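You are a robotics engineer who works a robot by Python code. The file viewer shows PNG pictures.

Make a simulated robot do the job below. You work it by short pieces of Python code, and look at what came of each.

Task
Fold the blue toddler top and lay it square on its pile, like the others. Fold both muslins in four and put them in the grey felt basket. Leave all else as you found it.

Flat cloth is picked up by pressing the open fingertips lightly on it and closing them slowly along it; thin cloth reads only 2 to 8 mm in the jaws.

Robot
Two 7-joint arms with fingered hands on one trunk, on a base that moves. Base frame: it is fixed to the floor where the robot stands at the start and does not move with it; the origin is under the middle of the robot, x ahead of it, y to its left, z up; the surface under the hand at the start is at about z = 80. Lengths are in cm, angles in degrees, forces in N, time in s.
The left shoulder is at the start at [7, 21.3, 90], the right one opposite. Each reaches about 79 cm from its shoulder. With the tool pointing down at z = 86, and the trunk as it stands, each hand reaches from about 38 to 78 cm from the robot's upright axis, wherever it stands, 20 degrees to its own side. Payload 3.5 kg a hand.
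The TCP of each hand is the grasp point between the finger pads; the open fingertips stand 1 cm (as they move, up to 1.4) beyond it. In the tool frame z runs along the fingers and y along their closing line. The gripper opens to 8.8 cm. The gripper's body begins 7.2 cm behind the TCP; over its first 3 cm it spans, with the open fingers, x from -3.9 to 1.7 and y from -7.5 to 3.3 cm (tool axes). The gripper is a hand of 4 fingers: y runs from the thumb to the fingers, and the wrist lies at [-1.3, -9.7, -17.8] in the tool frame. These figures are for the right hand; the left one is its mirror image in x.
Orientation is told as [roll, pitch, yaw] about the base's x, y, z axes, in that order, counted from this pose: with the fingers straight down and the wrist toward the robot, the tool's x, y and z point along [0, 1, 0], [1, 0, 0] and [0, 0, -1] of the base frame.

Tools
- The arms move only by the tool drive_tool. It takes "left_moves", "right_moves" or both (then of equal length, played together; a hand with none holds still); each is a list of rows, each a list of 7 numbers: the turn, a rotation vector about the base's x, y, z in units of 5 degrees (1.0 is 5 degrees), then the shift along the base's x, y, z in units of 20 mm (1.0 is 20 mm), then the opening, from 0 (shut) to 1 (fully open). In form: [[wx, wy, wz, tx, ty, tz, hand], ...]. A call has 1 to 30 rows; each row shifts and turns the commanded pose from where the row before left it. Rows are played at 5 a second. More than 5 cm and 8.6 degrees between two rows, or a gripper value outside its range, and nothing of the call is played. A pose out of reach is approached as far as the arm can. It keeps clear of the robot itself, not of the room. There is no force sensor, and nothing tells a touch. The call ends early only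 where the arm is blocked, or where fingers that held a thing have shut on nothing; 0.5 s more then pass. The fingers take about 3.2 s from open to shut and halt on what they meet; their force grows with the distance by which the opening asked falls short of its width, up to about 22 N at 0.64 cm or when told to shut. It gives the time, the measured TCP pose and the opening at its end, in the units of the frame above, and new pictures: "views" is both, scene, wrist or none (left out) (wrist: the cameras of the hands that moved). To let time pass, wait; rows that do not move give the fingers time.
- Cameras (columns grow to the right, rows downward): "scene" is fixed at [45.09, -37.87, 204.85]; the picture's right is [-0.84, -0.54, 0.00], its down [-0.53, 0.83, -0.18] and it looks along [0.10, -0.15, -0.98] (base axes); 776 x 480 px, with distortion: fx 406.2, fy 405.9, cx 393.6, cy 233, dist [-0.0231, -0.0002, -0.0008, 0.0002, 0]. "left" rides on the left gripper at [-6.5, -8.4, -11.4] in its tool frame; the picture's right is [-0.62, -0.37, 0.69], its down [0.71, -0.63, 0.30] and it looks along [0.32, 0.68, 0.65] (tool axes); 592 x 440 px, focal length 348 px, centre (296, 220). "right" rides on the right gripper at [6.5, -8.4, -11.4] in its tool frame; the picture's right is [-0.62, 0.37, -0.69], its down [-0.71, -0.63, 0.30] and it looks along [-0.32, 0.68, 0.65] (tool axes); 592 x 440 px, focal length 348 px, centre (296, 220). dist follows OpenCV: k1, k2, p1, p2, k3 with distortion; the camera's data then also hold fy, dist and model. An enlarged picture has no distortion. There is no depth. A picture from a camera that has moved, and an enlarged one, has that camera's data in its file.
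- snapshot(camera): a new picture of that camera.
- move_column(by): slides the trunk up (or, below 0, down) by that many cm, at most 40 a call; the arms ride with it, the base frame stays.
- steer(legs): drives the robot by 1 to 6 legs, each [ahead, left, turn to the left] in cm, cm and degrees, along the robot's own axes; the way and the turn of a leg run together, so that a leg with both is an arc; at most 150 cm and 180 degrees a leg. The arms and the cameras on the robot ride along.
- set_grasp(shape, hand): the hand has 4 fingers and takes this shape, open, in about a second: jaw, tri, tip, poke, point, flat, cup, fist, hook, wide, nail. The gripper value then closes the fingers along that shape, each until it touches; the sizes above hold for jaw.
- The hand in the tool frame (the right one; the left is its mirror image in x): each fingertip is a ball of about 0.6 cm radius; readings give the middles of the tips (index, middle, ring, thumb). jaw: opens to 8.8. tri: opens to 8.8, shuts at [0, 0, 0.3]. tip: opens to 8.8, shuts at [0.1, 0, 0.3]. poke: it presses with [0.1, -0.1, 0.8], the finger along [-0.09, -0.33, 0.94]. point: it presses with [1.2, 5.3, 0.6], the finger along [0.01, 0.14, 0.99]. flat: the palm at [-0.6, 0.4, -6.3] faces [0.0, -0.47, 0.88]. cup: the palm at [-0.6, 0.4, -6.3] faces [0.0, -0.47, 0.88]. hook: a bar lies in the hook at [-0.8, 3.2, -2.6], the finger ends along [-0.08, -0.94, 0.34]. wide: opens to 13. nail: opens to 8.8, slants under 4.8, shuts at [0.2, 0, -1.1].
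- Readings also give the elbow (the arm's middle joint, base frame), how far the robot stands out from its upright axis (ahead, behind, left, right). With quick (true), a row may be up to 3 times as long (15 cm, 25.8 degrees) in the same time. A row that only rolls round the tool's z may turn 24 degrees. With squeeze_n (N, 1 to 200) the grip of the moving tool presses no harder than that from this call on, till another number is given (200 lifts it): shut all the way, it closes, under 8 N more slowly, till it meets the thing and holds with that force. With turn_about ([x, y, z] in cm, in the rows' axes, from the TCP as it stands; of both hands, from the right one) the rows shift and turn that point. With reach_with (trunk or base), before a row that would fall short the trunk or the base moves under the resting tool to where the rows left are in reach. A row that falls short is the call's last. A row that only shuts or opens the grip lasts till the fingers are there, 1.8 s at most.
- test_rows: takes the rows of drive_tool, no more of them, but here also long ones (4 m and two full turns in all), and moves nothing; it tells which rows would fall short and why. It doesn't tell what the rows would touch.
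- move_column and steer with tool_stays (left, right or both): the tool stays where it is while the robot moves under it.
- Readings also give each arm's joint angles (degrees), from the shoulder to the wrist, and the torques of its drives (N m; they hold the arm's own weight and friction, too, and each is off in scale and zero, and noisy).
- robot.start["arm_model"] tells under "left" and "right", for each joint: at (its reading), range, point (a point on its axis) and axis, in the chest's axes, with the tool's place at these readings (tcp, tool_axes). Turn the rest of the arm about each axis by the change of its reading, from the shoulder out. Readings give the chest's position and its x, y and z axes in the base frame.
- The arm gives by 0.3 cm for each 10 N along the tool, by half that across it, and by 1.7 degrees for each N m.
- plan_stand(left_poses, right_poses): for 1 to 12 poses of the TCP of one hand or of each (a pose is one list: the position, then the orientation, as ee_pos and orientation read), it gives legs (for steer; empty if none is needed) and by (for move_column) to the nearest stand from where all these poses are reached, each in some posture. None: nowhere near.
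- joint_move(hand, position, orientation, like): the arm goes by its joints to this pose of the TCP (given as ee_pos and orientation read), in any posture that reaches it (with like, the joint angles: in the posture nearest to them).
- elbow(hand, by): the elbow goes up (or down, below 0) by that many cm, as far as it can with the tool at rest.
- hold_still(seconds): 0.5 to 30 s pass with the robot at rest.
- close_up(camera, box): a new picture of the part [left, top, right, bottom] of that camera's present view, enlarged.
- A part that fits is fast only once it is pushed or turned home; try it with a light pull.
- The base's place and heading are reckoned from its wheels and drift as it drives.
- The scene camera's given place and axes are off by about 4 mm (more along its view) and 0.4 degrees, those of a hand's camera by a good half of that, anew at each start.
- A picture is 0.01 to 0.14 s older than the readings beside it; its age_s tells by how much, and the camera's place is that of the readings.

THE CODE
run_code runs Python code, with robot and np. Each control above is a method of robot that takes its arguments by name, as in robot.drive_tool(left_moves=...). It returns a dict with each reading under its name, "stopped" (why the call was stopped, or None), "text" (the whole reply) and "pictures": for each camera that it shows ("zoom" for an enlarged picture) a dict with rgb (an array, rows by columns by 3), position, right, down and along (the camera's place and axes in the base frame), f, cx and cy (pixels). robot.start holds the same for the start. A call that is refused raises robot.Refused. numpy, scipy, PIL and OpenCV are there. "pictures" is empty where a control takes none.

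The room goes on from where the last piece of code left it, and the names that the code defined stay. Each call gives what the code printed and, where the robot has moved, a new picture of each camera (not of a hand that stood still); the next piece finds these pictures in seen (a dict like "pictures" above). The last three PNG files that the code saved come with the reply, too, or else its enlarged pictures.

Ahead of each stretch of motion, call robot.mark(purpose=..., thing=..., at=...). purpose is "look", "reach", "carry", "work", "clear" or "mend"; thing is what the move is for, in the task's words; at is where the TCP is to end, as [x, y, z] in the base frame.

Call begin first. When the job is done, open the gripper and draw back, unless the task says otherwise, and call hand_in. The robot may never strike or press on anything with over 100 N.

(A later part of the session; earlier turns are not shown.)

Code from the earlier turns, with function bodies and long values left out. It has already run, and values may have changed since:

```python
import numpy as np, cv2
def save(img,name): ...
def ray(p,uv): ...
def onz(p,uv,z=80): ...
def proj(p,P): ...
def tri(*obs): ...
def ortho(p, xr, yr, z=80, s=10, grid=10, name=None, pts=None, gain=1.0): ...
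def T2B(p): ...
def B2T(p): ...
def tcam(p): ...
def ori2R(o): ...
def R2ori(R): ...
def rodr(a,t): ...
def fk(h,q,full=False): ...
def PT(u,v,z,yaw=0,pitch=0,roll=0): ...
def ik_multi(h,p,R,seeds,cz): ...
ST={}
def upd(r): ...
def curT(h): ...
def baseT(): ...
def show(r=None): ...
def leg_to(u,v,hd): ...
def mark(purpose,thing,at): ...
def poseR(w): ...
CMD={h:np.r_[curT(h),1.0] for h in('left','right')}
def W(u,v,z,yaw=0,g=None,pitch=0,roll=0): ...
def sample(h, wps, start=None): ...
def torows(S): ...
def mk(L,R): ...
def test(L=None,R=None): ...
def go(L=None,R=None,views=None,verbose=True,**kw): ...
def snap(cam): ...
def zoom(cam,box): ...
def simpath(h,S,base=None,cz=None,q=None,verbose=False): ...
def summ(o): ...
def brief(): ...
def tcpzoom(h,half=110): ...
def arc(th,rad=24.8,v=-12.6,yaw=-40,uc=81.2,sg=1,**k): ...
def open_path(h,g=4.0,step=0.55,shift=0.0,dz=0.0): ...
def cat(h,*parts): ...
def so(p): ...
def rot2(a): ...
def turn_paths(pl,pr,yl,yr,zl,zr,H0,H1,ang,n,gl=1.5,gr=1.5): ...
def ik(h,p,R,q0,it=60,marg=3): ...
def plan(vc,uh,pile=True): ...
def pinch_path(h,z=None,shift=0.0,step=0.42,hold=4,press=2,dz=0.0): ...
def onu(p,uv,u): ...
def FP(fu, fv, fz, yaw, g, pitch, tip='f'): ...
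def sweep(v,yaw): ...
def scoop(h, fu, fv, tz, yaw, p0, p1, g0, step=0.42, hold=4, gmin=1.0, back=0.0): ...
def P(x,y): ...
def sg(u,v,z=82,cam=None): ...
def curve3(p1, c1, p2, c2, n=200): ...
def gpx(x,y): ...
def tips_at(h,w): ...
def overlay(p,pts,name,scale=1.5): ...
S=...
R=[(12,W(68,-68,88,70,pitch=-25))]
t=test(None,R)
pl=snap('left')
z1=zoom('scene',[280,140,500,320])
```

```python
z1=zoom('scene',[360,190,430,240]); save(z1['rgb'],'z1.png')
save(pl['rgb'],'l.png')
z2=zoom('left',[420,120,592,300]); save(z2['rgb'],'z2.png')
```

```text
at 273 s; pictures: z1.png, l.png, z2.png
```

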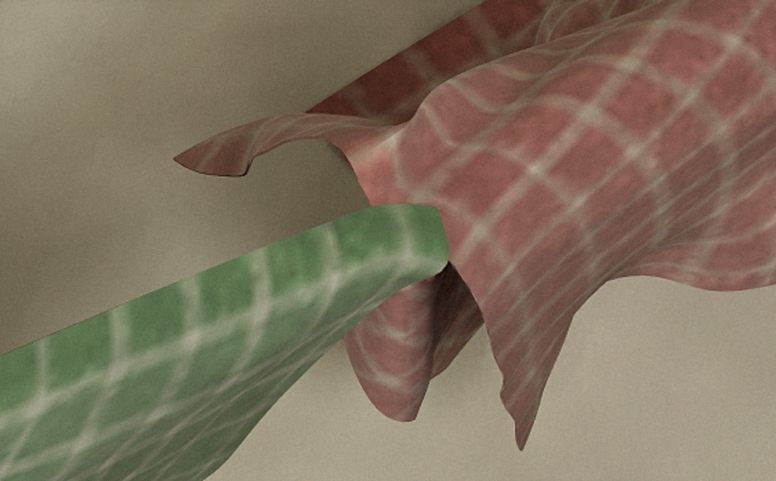

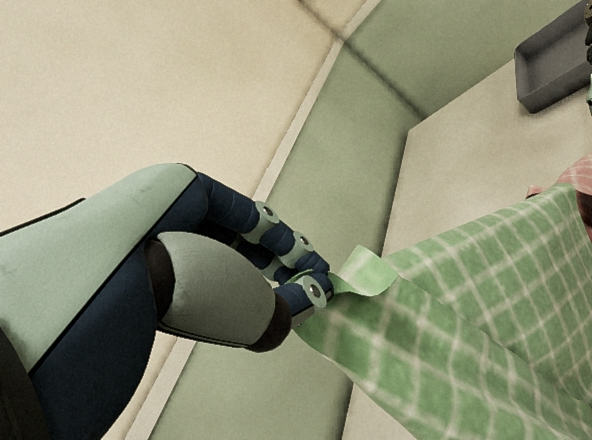

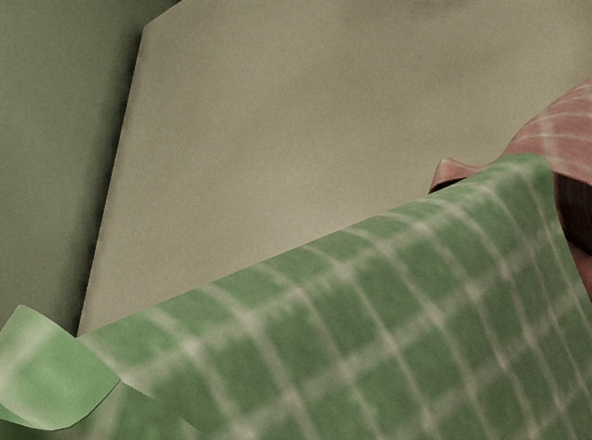

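```python
L=[(6,W(71,-12,133,-55,pitch=-25))];R=[(6,W(67.5,-72,87,70,pitch=-25))]
t=test(L,R); print('short' in t['text'])
if 'short' not in t['text']:
    mark('mend','red muslin, caught on the green one',R[-1][1][:3]); go(L,R,squeeze_n=15)
ps=snap('scene'); pl=snap('left'); pr=snap('right')
```

```text
left_moves 6 max step cm 1.0 deg 0.0
right_moves 6 max step cm 1.0 deg 0.0
every row is in reach
left fingertips at the last pose, as now bent (base frame): [[65.0, -31.2, 133.0], [66.4, -31.0, 133.1], [67.4, -29.9, 133.2], [65.0, -30.3, 132.9]]
right fingertips at the last pose, as now bent (base frame): [[45.8, -86.3, 87.2], [46.9, -87.1, 87.2], [47.9, -88.2, 87.2], [45.4, -87.5, 86.9]]
False
t 274.4 base [ 19.6 -29.9   0.3] chest z 124.86
  left [ 71.06 -11.94 132.74 -54.9  -24.8    0.1 ] gap 0.33 q [113.1, 57.7, 112.1, 93.8, 65.7, -25.9, -86.7] tau [13.5, 0.09, 6.6, -4.71, -1.3, 1.04, 0.03] elb [ 43.  15. 133.]
     tips [[-0.67, 0.51, 0.3], [0.85, 0.63, 0.17], [2.25, 0.28, -0.11], [0.07, 0.28, -0.18]]
  right [ 67.56 -71.83  87.12  69.7  -25.3    0.2 ] gap 0.4 q [61.4, 59.1, 70.3, 40.1, -10.6, -77.1, -116.7] tau [10.44, 6.81, 1.74, -4.53, -0.16, 0.66, -0.19] elb [ 42. -75. 116.]
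     tips [[0.63, 1.09, 0.43], [-0.91, 0.89, 0.31], [-2.31, 0.45, 0.14], [0.1, 0.02, -0.08]]
  err left [ 0.06  0.06 -0.26  0.1   0.2   0.1 ]
  err right [ 0.06  0.17  0.12 -0.3  -0.3   0.2 ]
at 276 s; pictures: scene, right, left
```

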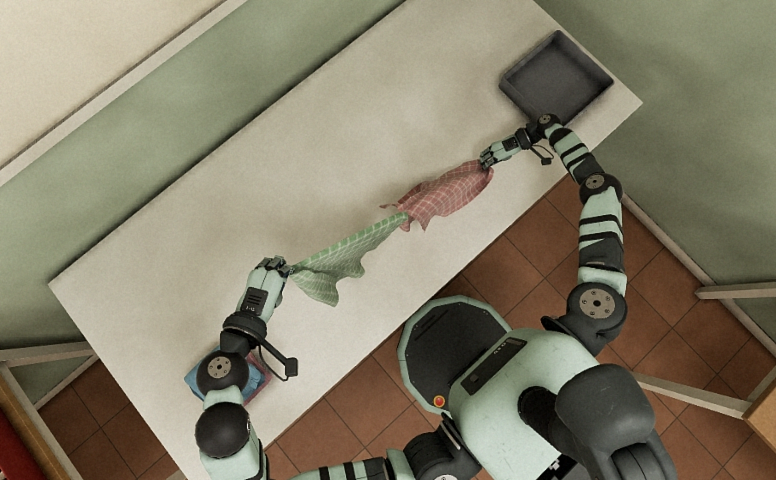

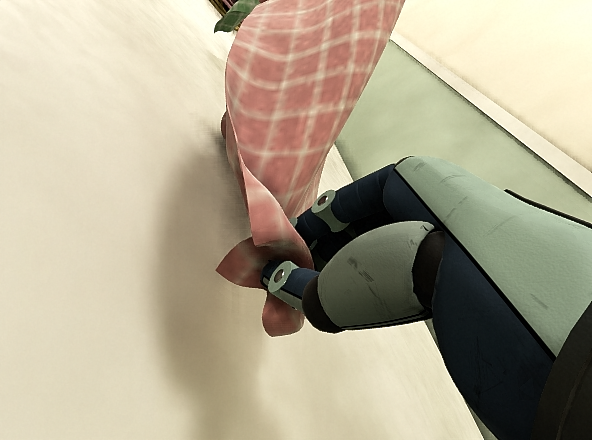

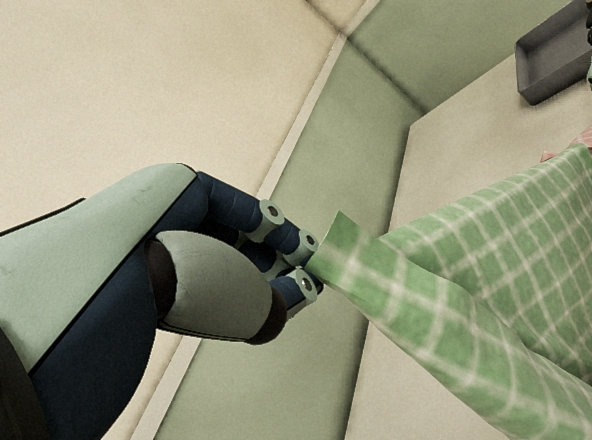

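```python
z1=zoom('scene',[375,195,435,240]); save(z1['rgb'],'z1.png')
z2=zoom('left',[250,170,420,330]); save(z2['rgb'],'z2.png')
z3=zoom('scene',[250,240,340,310]); save(z3['rgb'],'z3.png')
```

```text
at 279 s; pictures: z1.png, z2.png, z3.png
```

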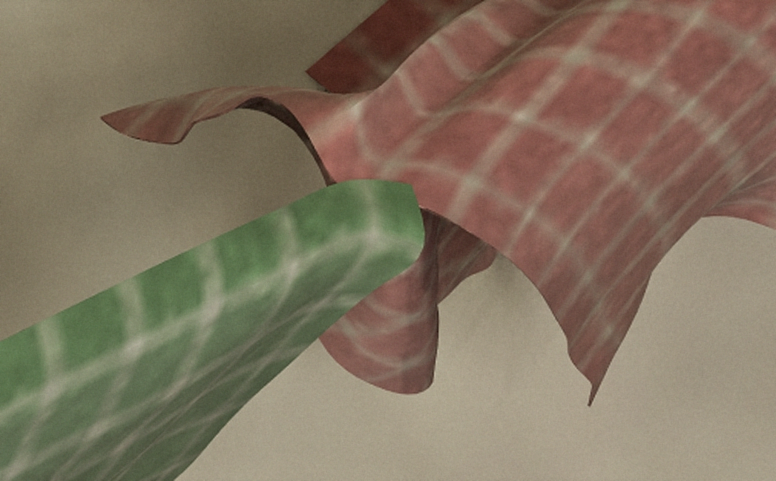

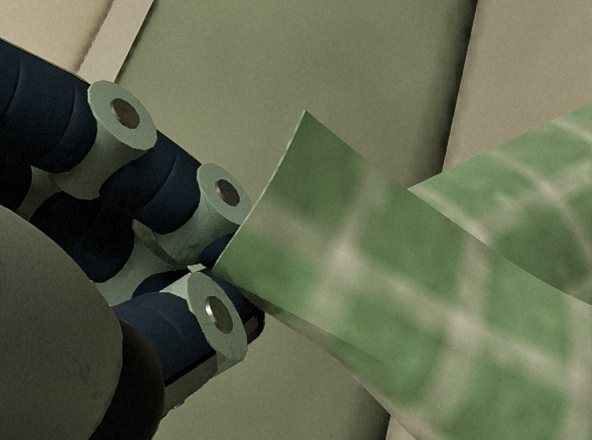

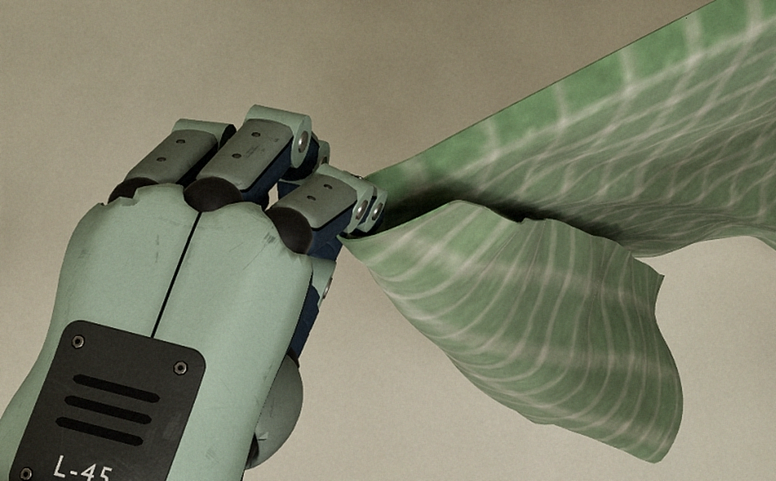

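```python
L=[(6,W(71,-7,135.5,-55,pitch=-25))]
t=test(L,None); print('short' in t['text'])
if 'short' not in t['text']:
    mark('mend','green muslin, caught on the red one',L[-1][1][:3]); go(L,None)
ps=snap('scene'); pl=snap('left'); pr=snap('right')
```

```text
left_moves 6 max step cm 1.3 deg 0.0
every row is in reach
left fingertips at the last pose, as now bent (base frame): [[66.1, -26.4, 135.4], [67.6, -26.0, 135.5], [68.8, -25.1, 135.7], [66.7, -25.8, 135.8]]
False
t 280.8 base [ 19.6 -29.9   0.3] chest z 124.86
  left [ 70.95  -7.17 135.02 -55.2  -24.6    0.  ] gap 0.15 q [121.5, 58.5, 105.2, 83.5, 70.6, -34.0, -95.4] tau [14.88, 1.13, 7.12, -6.92, -1.91, 1.64, -0.03] elb [ 41.  15. 135.]
     tips [[-0.68, 0.92, 0.37], [0.92, 0.61, 0.3], [2.25, 0.28, -0.11], [0.05, 0.39, -0.21]]
  right [ 67.66 -71.52  87.36  70.3  -25.7    0.  ] gap 0.35 q [61.7, 59.0, 70.2, 40.4, -10.7, -77.3, -116.6] tau [8.77, 9.4, 0.03, -7.06, 0.36, 1.79, -0.41] elb [ 42. -75. 116.]
     tips [[0.52, 1.91, 0.57], [-0.88, 0.75, 0.19], [-2.31, 0.45, 0.14], [0.42, 0.65, -0.28]]
  err left [-0.05 -0.17 -0.48 -0.2   0.4   0.  ]
at 282 s; pictures: scene, left
```

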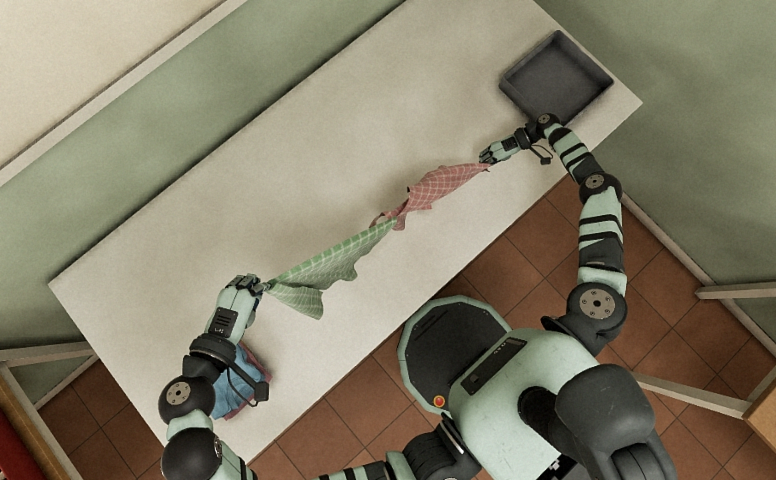

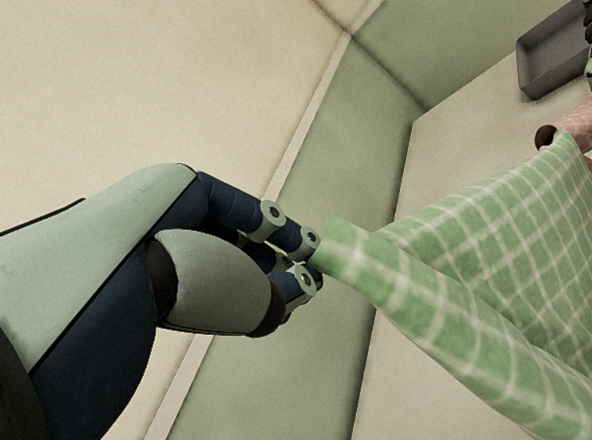

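```python
z1=zoom('scene',[360,195,425,243]); save(z1['rgb'],'z1.png')
z2=zoom('left',[510,90,592,170]); save(z2['rgb'],'z2.png')
save(pr['rgb'],'r.png')
```

```text
at 284 s; pictures: z1.png, z2.png, r.png
```

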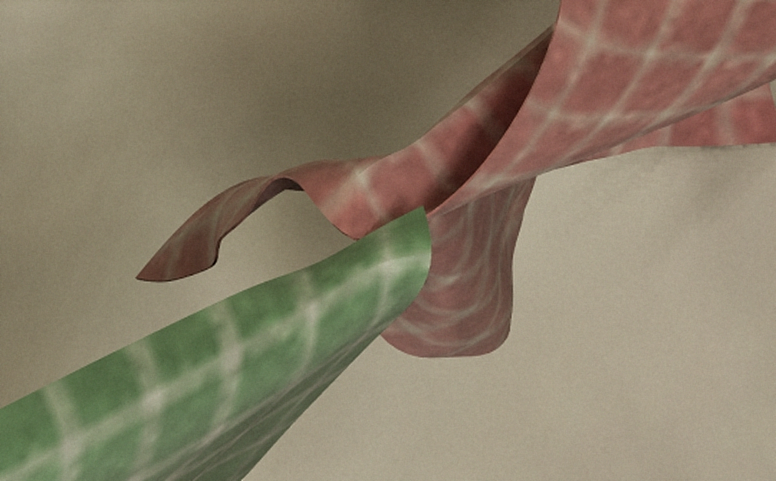

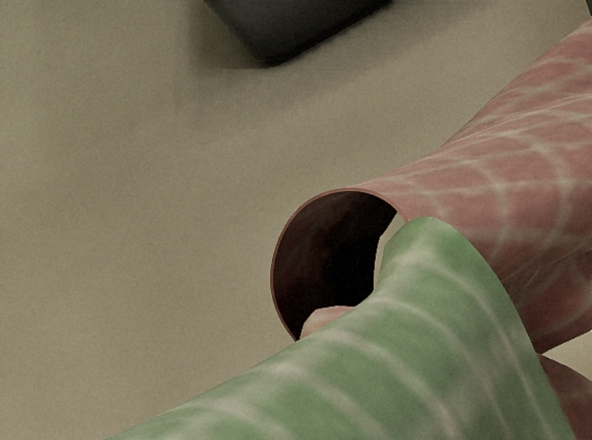

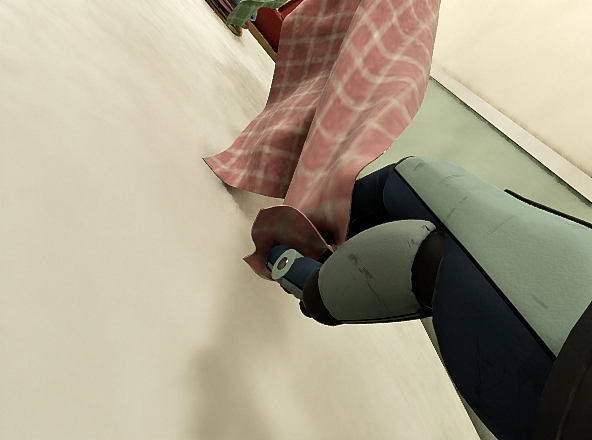

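```python
L=[(5,W(71,-6.5,141.5,-55,pitch=-30))]
t=test(L,None); print('short' in t['text'])
if 'short' not in t['text']:
    mark('mend','green muslin, caught on the red one',L[-1][1][:3]); go(L,None)
ps=snap('scene'); pl=snap('left'); pr=snap('right')
```

```text
left_moves 5 max step cm 1.8 deg 1.5
every row is in reach
left fingertips at the last pose, as now bent (base frame): [[66.1, -26.5, 141.5], [67.7, -25.4, 141.5], [68.9, -24.6, 141.7], [66.8, -25.5, 141.8]]
False
STOPPED time_s: 285.7
left_ee_pos: [66.67, -25.72, 138.9]
left_orientation: [-0.3, -27.7, -70.9]
left_finger_gap: 0.0
left_shape: jaw
left_fingertips: [[-0.63, 0.16, 0.36], [0.93, 0.5, 0.33], [2.25, 0.28, -0.11], [0.04, 0.51, -0.24]]
left_joint angles: [128.9, 56.3, 99.4, 77.3, 69.1, -38.7, -95.4]
left_joint torques: [11.14, -3.55, 5.03, -2.17, -0.96, 0.27, 0.15]
left_elbow: [43.4, 2.91, 136.91]
right_ee_pos: [46.23, -87.14, 87.65]
right_orientation: [-0.2, -26.2, 54.6]
right_finger_gap: 0.3
right_shape: jaw
right_fingertips: [[0.48, 1.1, 0.34], [-0.86, 0.36, 0.03], [-2.34, 0.29, 0.08], [0.16, 0.72, -
STOPPED: stopped in row 5 (right hand): the arm was blocked; the commanded pose is now the measured one
t 285.7 base [ 19.5 -29.9   0.3] chest z 124.77
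  left [ 71.13  -6.84 138.9  -55.3  -27.7   -0.3 ] gap 0.0 q [128.9, 56.3, 99.4, 77.3, 69.1, -38.7, -95.4] tau [11.14, -3.55, 5.03, -2.17, -0.96, 0.27, 0.15] elb [ 41.  14. 137.]
     tips [[-0.63, 0.16, 0.36], [0.93, 0.5, 0.33], [2.25, 0.28, -0.11], [0.04, 0.51, -0.24]]
  right [ 67.96 -71.5   87.65  70.2  -26.2   -0.2 ] gap 0.3 q [61.9, 59.4, 70.7, 40.9, -10.8, -77.3, -116.4] tau [13.73, 5.41, 2.89, -1.92, -0.8, -0.17, -0.04] elb [ 42. -75. 116.]
     tips [[0.48, 1.1, 0.34], [-0.86, 0.36, 0.03], [-2.34, 0.29, 0.08], [0.16, 0.72, -0.33]]
  err left [0. 0. 0. 0. 0. 0.]
at 287 s; pictures: scene, right, left
```

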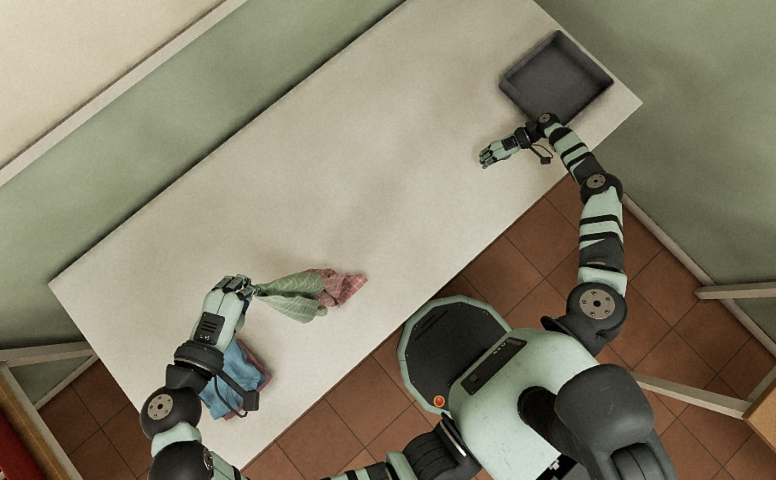

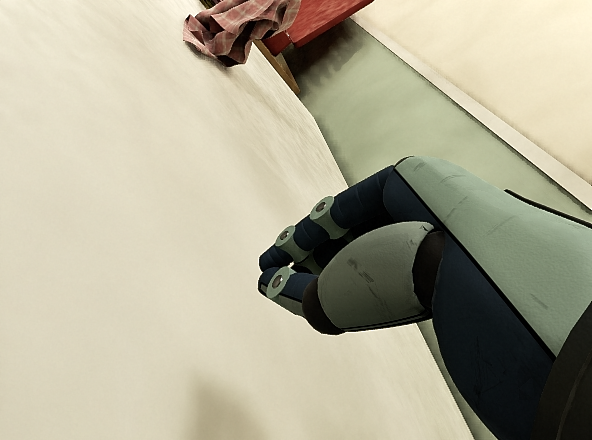

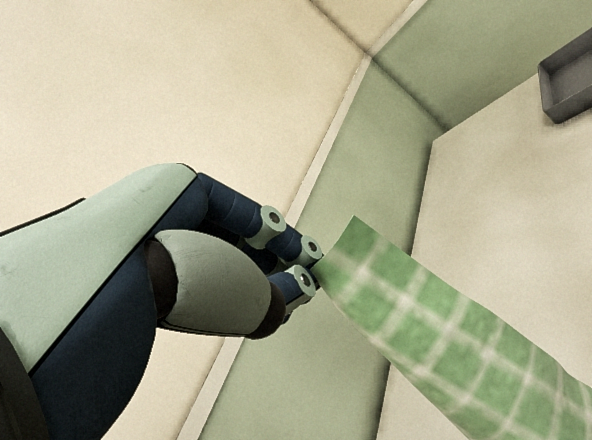

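```python
z1=zoom('scene',[240,240,380,340]); save(z1['rgb'],'z1.png')
z2=zoom('right',[160,0,340,100]); save(z2['rgb'],'z2.png')
print(ST['text'][-900:])
```

```text
Traceback (most recent call last):
  File "code110", line 3, in <module>
    print(ST['text'][-900:])
          ~~^^^^^^^^
KeyError: 'text'
at 289 s; pictures: z1.png, z2.png
```

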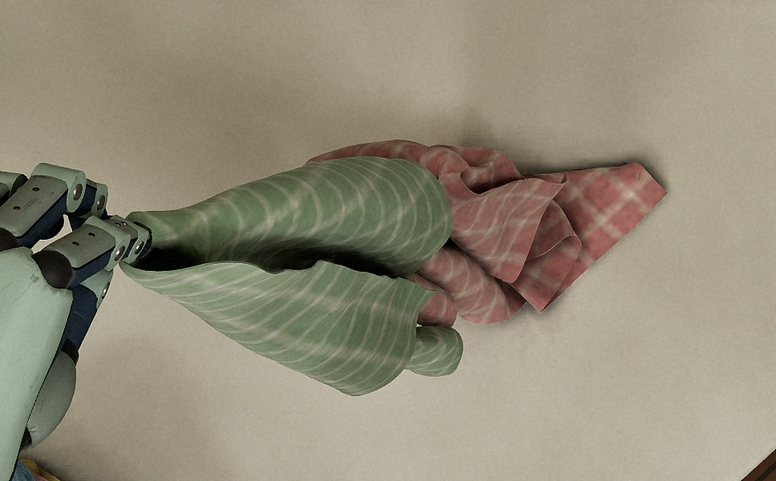

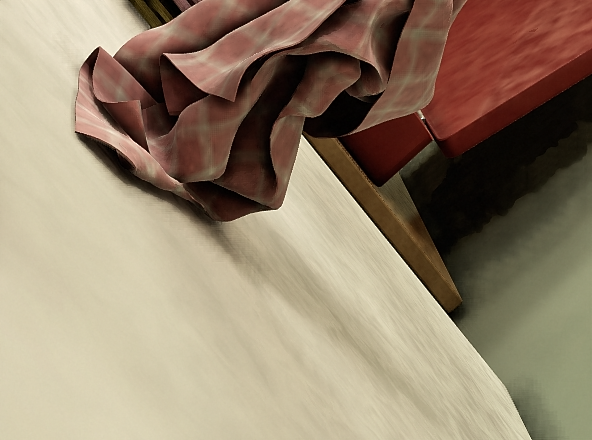

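```python
for h in CMD: CMD[h][:6]=curT(h)
L=[(14,W(72,-20,138,-50,pitch=-28))]
R=[(14,W(68,-39,100,10,g=8,pitch=0,roll=45))]
t=test(L,R); print('short' in t['text'])
if 'short' not in t['text']:
    mark('mend','red muslin, caught on the green one',R[-1][1][:3]); go(L,R)
ps=snap('scene'); pl=snap('left'); pr=snap('right')
```

```text
left_moves 14 max step cm 1.4 deg 0.6
right_moves 14 max step cm 3.7 deg 7.7
every row is in reach
left fingertips at the last pose, as now bent (base frame): [[63.3, -39.2, 137.8], [64.8, -38.7, 138.0], [66.0, -37.8, 138.2], [64.0, -38.9, 138.4]]
right fingertips at the last pose, as now bent (base frame): [[55.6, -55.2, 100.2], [55.3, -56.1, 99.2], [55.1, -57.3, 98.4], [54.7, -55.6, 100.0]]
False
t 292.6 base [ 19.6 -29.9   0.3] chest z 124.82
  left [ 71.85 -20.02 138.06 -49.9  -28.    -0.2 ] gap 0.0 q [123.0, 47.0, 105.4, 93.7, 59.5, -17.6, -70.9] tau [11.92, -1.6, 5.07, -3.65, -1.12, 0.47, 0.1] elb [ 45.  11. 138.]
     tips [[-0.63, 0.16, 0.36], [0.93, 0.5, 0.33], [2.25, 0.28, -0.11], [0.11, 0.49, -0.2]]
  right [ 67.86 -38.94 100.09  10.2    0.    44.9 ] gap 6.05 q [91.2, 59.5, 66.7, 116.1, 13.4, 6.5, -37.8] tau [14.53, 0.01, 5.43, 0.85, -1.19, -0.09, -0.08] elb [ 44. -75. 124.]
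     tips [[0.51, 3.68, 0.38], [-0.9, 3.73, 0.44], [-2.33, 3.73, 0.09], [0.07, -3.65, 0.31]]
  err left [-0.15 -0.02  0.06  0.1   0.   -0.2 ]
  err right [-0.14  0.06  0.09  0.2   0.   -0.1 ]
at 293 s; pictures: scene, right, left
```

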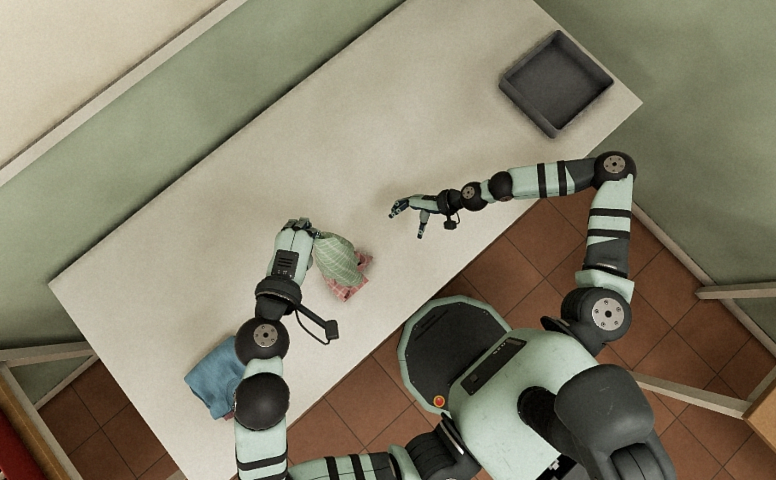

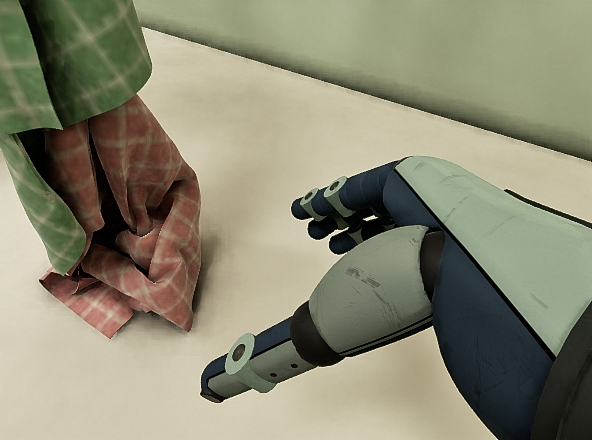

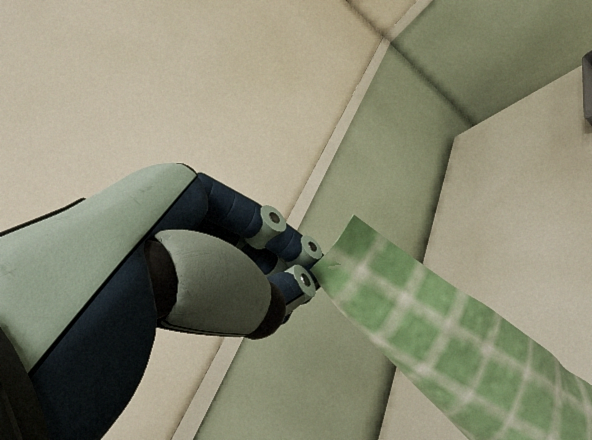

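```python
z1=zoom('scene',[305,220,395,310]); save(z1['rgb'],'z1.png')
z2=zoom('right',[0,0,260,350]); save(z2['rgb'],'z2.png')
print(z2['position'],z2['rgb'].shape,z1['rgb'].shape)
```

```text
[ 60.25074737 -43.88395197 112.67      ] (440, 592, 3) (481, 776, 3)
at 293 s; pictures: z1.png, z2.png
```

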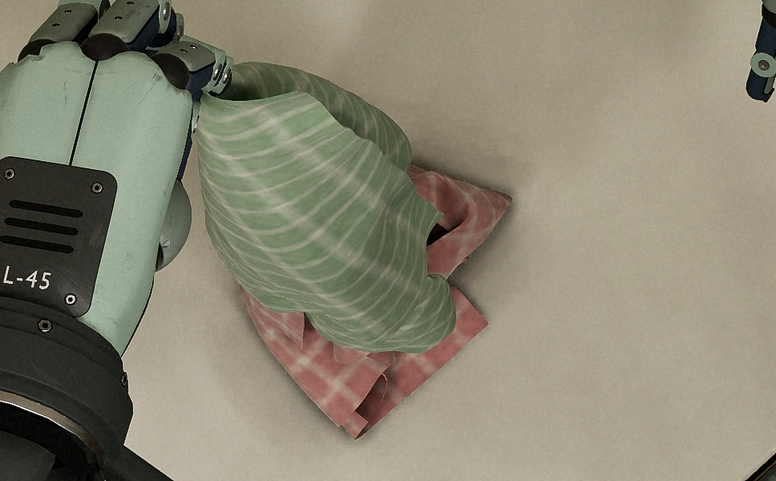

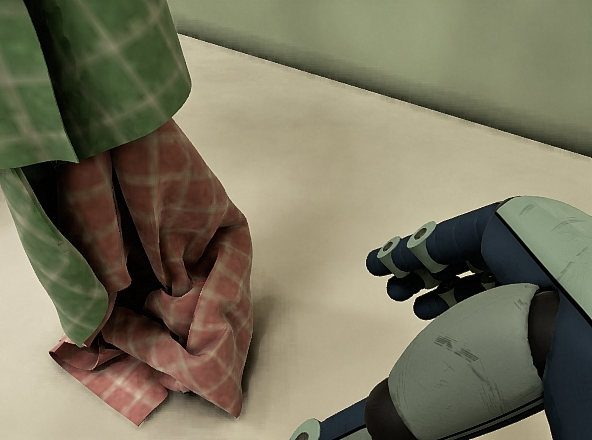

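```python
s1=so(z1)
print(tri((s1,(513,198)),(z2,(237,417))), tri((s1,(488,323)),(z2,(138,427))), tri((s1,(443,215)),(z2,(78,162))), tri((s1,(412,165)),(z2,(190,90))),tri((s1,(355,440)),(z2,(50,352))))
def onv(p,uv,v):
    o,d=ray(p,uv); return (o+d*(v-o[1])/d[1]).round(1)
for nm,uv in [('top right',(172,120)),('top mid',(112,150)),('left',(60,180)),('shoulder',(243,215)),('mid',(170,230)),('B',(82,345)),('Bedge',(105,295)),('Bleft',(30,270))]:
    print(nm,[onv(z2,uv,v).tolist() for v in (-23,-20,-17,-14)])
```

```text
(array([ 70.02, -27.36,  80.66]), [0.0, 0.0]) (array([ 65.5 , -21.55,  80.3 ]), [0.09, 0.09]) (array([ 68.87, -23.32, 101.87]), [0.07, 0.07]) (array([ 72.74, -24.63, 103.88]), [1.57, 1.57]) (array([ 65.43, -11.75,  82.38]), [0.02, 0.02])
top right [[74.3, -23.0, 101.8], [76.4, -20.0, 100.3], [78.4, -17.0, 98.7], [80.4, -14.0, 97.1]]
top mid [[70.6, -23.0, 101.6], [72.1, -20.0, 100.0], [73.6, -17.0, 98.4], [75.1, -14.0, 96.8]]
left [[67.9, -23.0, 101.3], [69.0, -20.0, 99.6], [70.1, -17.0, 98.0], [71.2, -14.0, 96.4]]
shoulder [[77.9, -23.0, 93.4], [80.5, -20.0, 90.6], [83.0, -17.0, 87.9], [85.6, -14.0, 85.1]]
mid [[72.2, -23.0, 95.7], [73.9, -20.0, 93.2], [75.6, -17.0, 90.8], [77.3, -14.0, 88.3]]
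B [[65.0, -23.0, 92.1], [65.7, -20.0, 89.1], [66.4, -17.0, 86.2], [67.0, -14.0, 83.2]]
Bedge [[67.3, -23.0, 94.2], [68.3, -20.0, 91.5], [69.3, -17.0, 88.9], [70.3, -14.0, 86.2]]
Bleft [[64.9, -23.0, 97.9], [65.6, -20.0, 95.8], [66.3, -17.0, 93.6], [66.9, -14.0, 91.5]]
at 293 s; pictures: none, as the robot has not moved
```

```python
S=cat('right',[(5,W(75,-30,96,2,g=8.8,roll=57)),(5,W(75.3,-18.5,93,0,g=8.8,roll=60))],lambda:pinch_path('right',step=0.6,hold=3))
t=test(None,S[:31]); print('short' in t['text'],len(S))
if 'short' not in t['text']:
    mark('mend','red muslin, caught on the green one',[75.3,-18.5,93]); go(None,S,squeeze_n=22)
ps=snap('scene'); pr=snap('right')
```

```text
right_moves 28 max step cm 3.2 deg 4.0
every row is in reach
right fingertips at the last pose, as now bent (base frame): [[72.1, -38.5, 93.4], [71.8, -39.2, 92.1], [71.6, -40.2, 91.1], [63.1, -36.5, 93.0]]
False 29
t 301.5 base [ 19.6 -29.9   0.3] chest z 124.76
  left [ 71.86 -19.85 138.07 -49.9  -28.    -0.2 ] gap 0.0 q [123.1, 47.0, 105.4, 93.7, 59.6, -17.7, -70.8] tau [11.73, -1.75, 4.95, -3.57, -1.14, 0.47, 0.16] elb [ 45.  11. 138.]
     tips [[-0.63, 0.16, 0.36], [0.93, 0.5, 0.33], [2.25, 0.28, -0.11], [0.11, 0.49, -0.2]]
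  right [ 75.16 -18.33  93.05   0.3   -0.2   59.9 ] gap 0.38 q [68.8, 19.6, 73.4, 82.5, -6.6, 18.1, -30.4] tau [18.1, -0.06, 5.29, 1.58, -1.28, -0.07, -0.03] elb [ 53. -58. 114.]
     tips [[0.93, 0.83, 0.33], [-1.04, 0.68, 0.19], [-2.28, 0.34, 0.03], [0.08, 0.34, -0.17]]
  err right [-0.14  0.17  0.05  0.3  -0.2  -0.1 ]
at 303 s; pictures: scene, right
```

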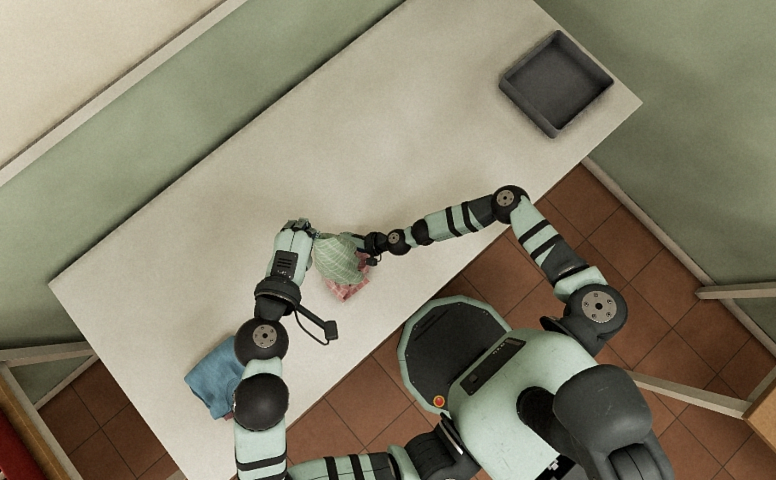

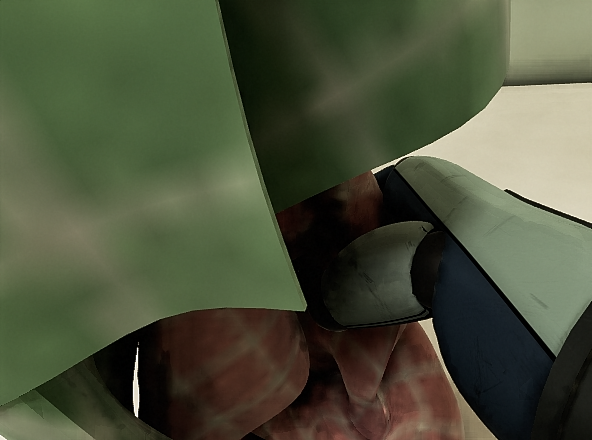

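```python
L=[(13,W(71,-12,113,-62,pitch=-38))]
R=[(13,W(71,-50,92,15,pitch=0,roll=25))]
t=test(L,R); print('short' in t['text'])
if 'short' not in t['text']:
    mark('mend','red muslin, caught on the green one',R[-1][1][:3]); go(L,R)
ps=snap('scene'); pl=snap('left'); pr=snap('right')
z1=zoom('scene',[310,170,470,300]); save(z1['rgb'],'z1.png')
```

```text
left_moves 13 max step cm 3.0 deg 1.8
right_moves 13 max step cm 3.7 deg 4.4
every row is in reach
left fingertips at the last pose, as now bent (base frame): [[64.4, -31.1, 112.9], [66.0, -31.0, 113.1], [67.2, -30.3, 113.3], [65.1, -30.9, 113.5]]
right fingertips at the last pose, as now bent (base frame): [[55.5, -66.3, 92.1], [55.8, -67.7, 91.3], [55.1, -69.2, 91.1], [55.3, -67.3, 92.2]]
False
t 307.0 base [ 19.6 -29.9   0.3] chest z 124.76
  left [ 70.8  -12.06 113.03 -61.7  -38.1   -0.2 ] gap 0.0 q [82.5, 74.5, 96.1, 109.3, 17.3, -25.6, -100.0] tau [10.48, 1.63, 6.32, -0.83, -1.17, 0.18, 0.14] elb [ 37.  19. 124.]
     tips [[-0.63, 0.16, 0.36], [0.93, 0.5, 0.33], [2.25, 0.28, -0.11], [0.11, 0.49, -0.2]]
  right [ 70.92 -49.85  92.07  15.3   -0.3   24.9 ] gap 0.07 q [93.0, 59.6, 57.5, 101.8, 16.4, 0.7, -58.3] tau [14.65, -0.24, 5.3, 0.28, -1.02, 0.02, 0.0] elb [ 44. -75. 124.]
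     tips [[0.69, 0.71, 0.26], [-0.89, 0.89, 0.33], [-2.37, 0.18, 0.02], [-0.18, 0.51, -0.15]]
  err left [-0.2  -0.06  0.03  0.3  -0.1  -0.2 ]
  err right [-0.08  0.15  0.07  0.3  -0.3  -0.1 ]
at 308 s; pictures: scene, right, left, z1.png
```

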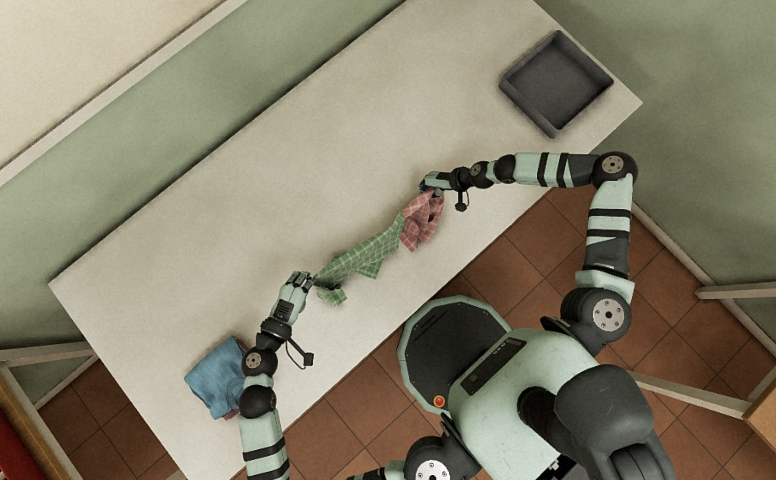

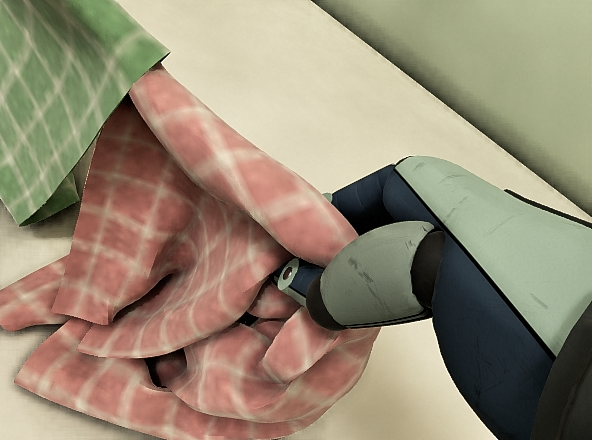

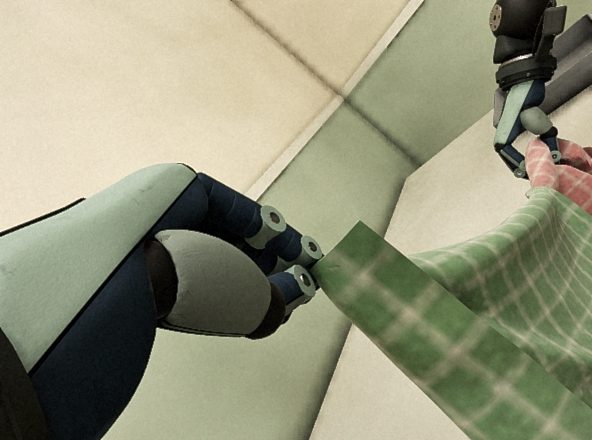

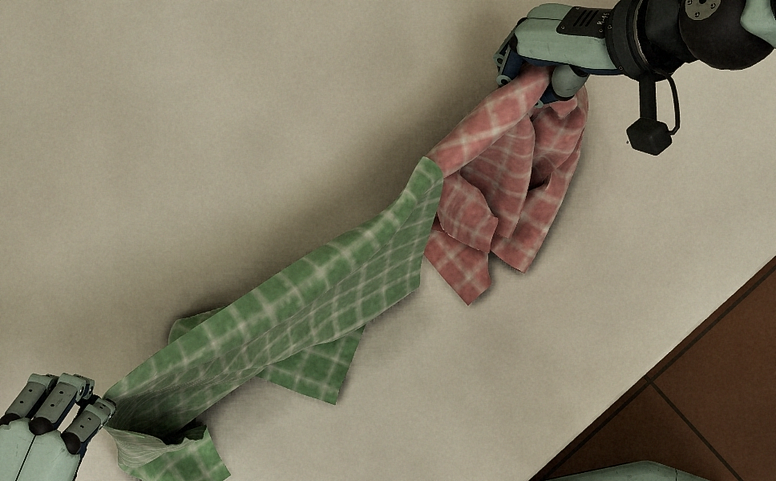

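```python
z2=zoom('right',[90,35,200,135]); save(z2['rgb'],'z2.png')
z1=zoom('scene',[380,195,425,235]); save(z1['rgb'],'z1.png')
z3=zoom('left',[492,120,592,220]); save(z3['rgb'],'z3.png')
```

```text
at 308 s; pictures: z2.png, z1.png, z3.png
```

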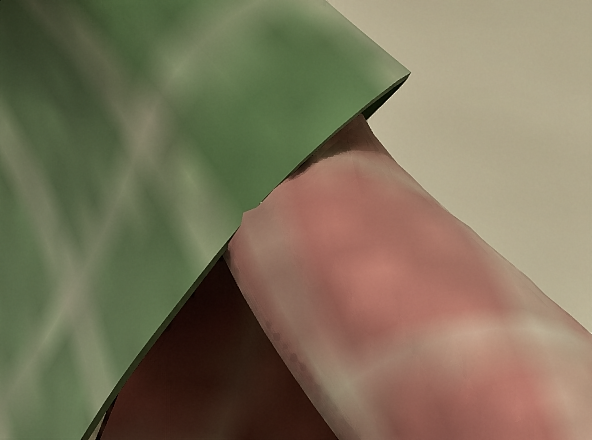

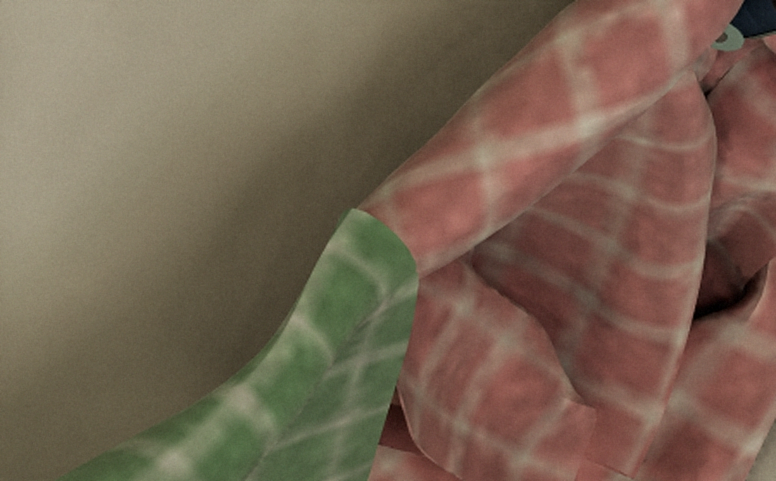

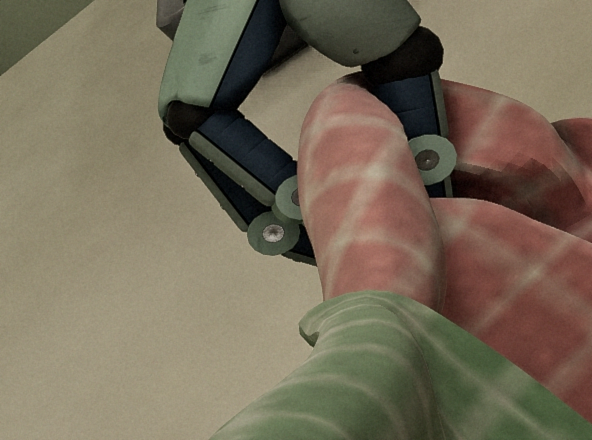

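```python
print(tri((so(z1),(415,268)),(z2,(245,212))))
tau0={h:np.array(ST[h+'_joint torques']) if h+'_joint torques' in ST else None for h in CMD}; print(list(ST.keys()))
L=[(8,W(71,-9,114.5,-62,pitch=-38))]
R=[(8,W(71,-59,88.5,15,pitch=0,roll=25))]
t=test(L,R); print('short' in t['text'])
if 'short' not in t['text']:
    mark('mend','red muslin, caught on the green one',R[-1][1][:3]); go(L,R)
ps=snap('scene'); pl=snap('left'); pr=snap('right')
```

```text
(array([ 70.63, -40.39,  95.7 ]), [0.03, 0.03])
['stopped', 'time_s', 'left_ee_pos', 'left_orientation', 'left_finger_gap', 'left_shape', 'left_fingertips', 'left_joint angles', 'left_joint torques', 'left_elbow', 'right_ee_pos', 'right_orientation', 'right_finger_gap', 'right_shape', 'right_fingertips', 'right_joint angles', 'right_joint torques', 'right_elbow', 'trunk travel left (down, up)', 'robot x, y, heading', 'stands out', 'chest position', 'chest axes', 'arm_model', "left joints allow a turn about the tool's z of", "right joints allow a turn about the tool's z of", 'right hand out of reach, approached as far as the arm can', 'stopped in row 4 (left hand)', 'stopped in row 5 (right hand)']
left_moves 8 max step cm 0.6 deg 0.0
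right_moves 8 max step cm 1.8 deg 0.0
every row is in reach
left fingertips at the last pose, as now bent (base frame): [[65.2, -28.2, 114.4], [66.8, -28.1, 114.6], [68.0, -27.4, 114.8], [65.9, -28.0, 115.0]]
right fingertips at the last pose, as now bent (base frame): [[53.2, -75.0, 88.6], [53.4, -76.4, 87.8], [52.7, -77.9, 87.6], [53.0, -76.0, 88.7]]
False
t 309.8 base [ 19.6 -29.9   0.3] chest z 124.76
  left [ 70.51 -10.   113.79 -62.5  -37.4   -0.7 ] gap 0.0 q [84.7, 76.2, 95.8, 107.0, 19.8, -30.8, -100.4] tau [14.85, 10.46, 11.08, -9.64, -2.8, 2.04, -0.07] elb [ 37.  19. 124.]
     tips [[-0.77, 1.23, 0.53], [0.93, 0.5, 0.33], [2.25, 0.28, -0.11], [0.11, 1.06, -0.38]]
  right [ 71.11 -57.75  89.35  16.5   -1.2   25.5 ] gap 0.0 q [90.5, 63.9, 53.3, 90.4, 10.3, -13.3, -66.3] tau [7.85, 8.31, -1.36, -10.63, 3.02, 4.06, -0.64] elb [ 42. -77. 123.]
     tips [[0.75, 1.65, 0.42], [-0.94, -0.11, 0.05], [-2.34, 0.12, -0.04], [1.34, 1.0, -0.39]]
  err left [-0.49 -1.   -0.71 -0.5   0.6  -0.7 ]
  err right [ 0.11  1.25  0.85  1.5  -1.2   0.5 ]
at 311 s; pictures: scene, right, left
```

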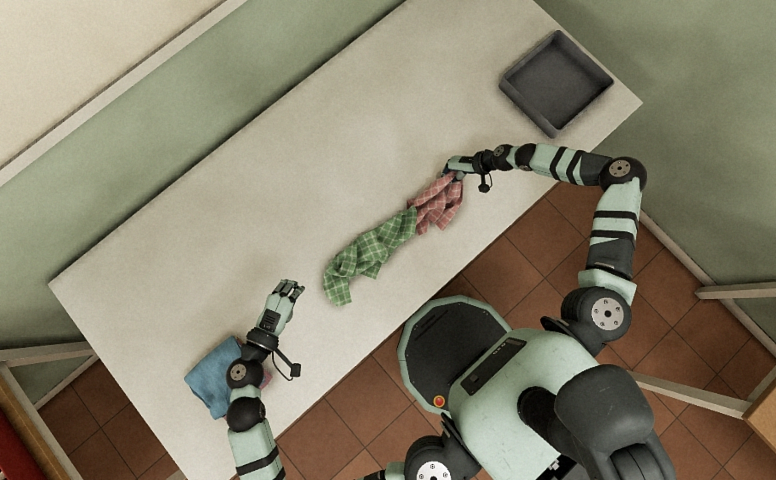

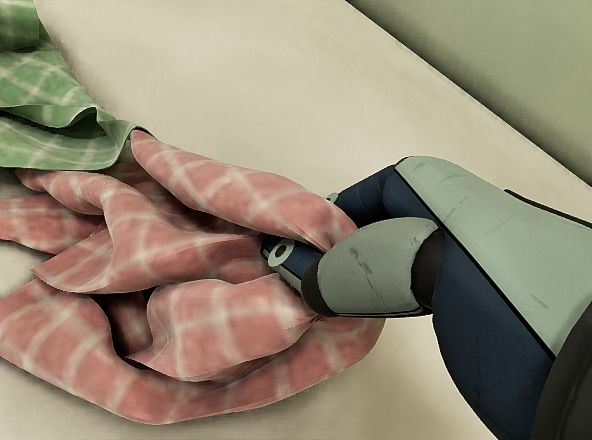

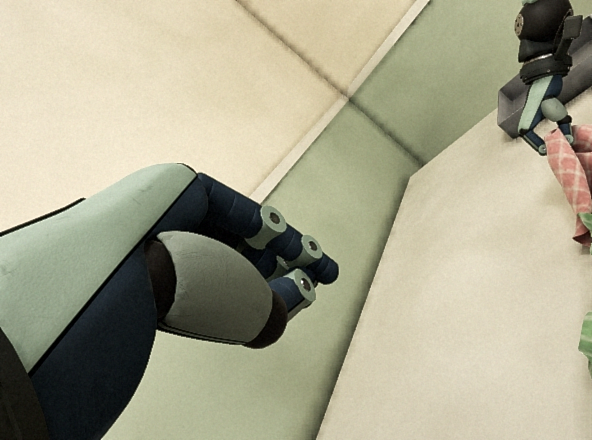

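```python
z2=zoom('right',[70,85,190,185]); save(z2['rgb'],'z2.png')
z1=zoom('scene',[310,160,480,315]); save(z1['rgb'],'z1.png')
z3=zoom('scene',[385,185,445,230]); save(z3['rgb'],'z3.png')
```

```text
at 311 s; pictures: z2.png, z1.png, z3.png
```

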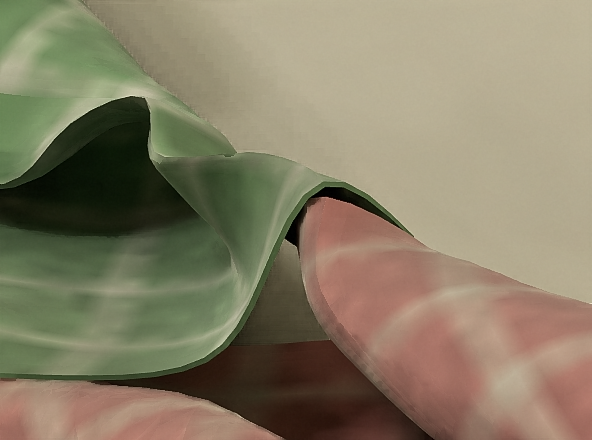

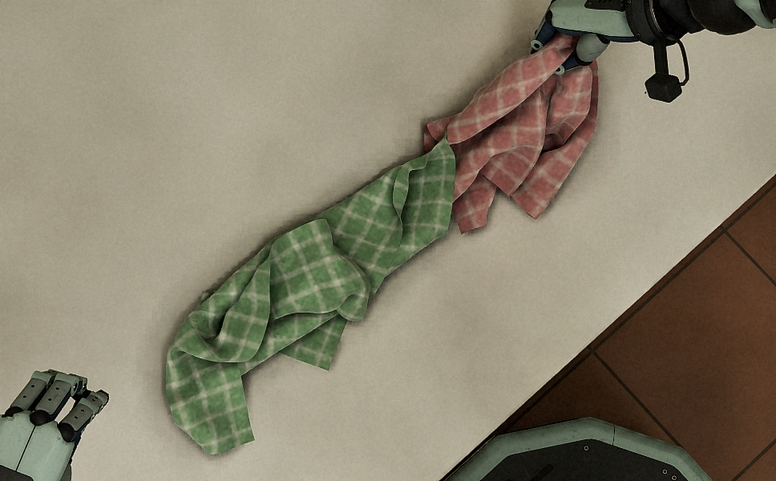

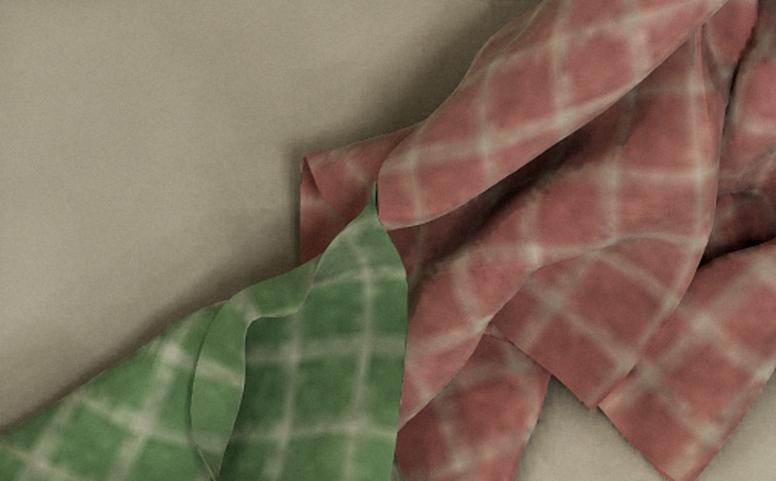

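```python
z1=zoom('scene',[315,185,455,315])
ortho(so(z1),(55,88),(-55,-3),z=81,s=16,grid=5,name='o1.png')
ortho(pr,(55,88),(-55,-3),z=81,s=16,grid=5,name='o2.png')
print(tri((so(z3),(380,225)),(z2,(320,190))))
r=upd(robot.hold_still(seconds=0.5)) if False else None
```

```text
(array([ 72.87, -46.5 ,  86.59]), [0.19, 0.19])
at 311 s; pictures: o1.png, o2.png
```

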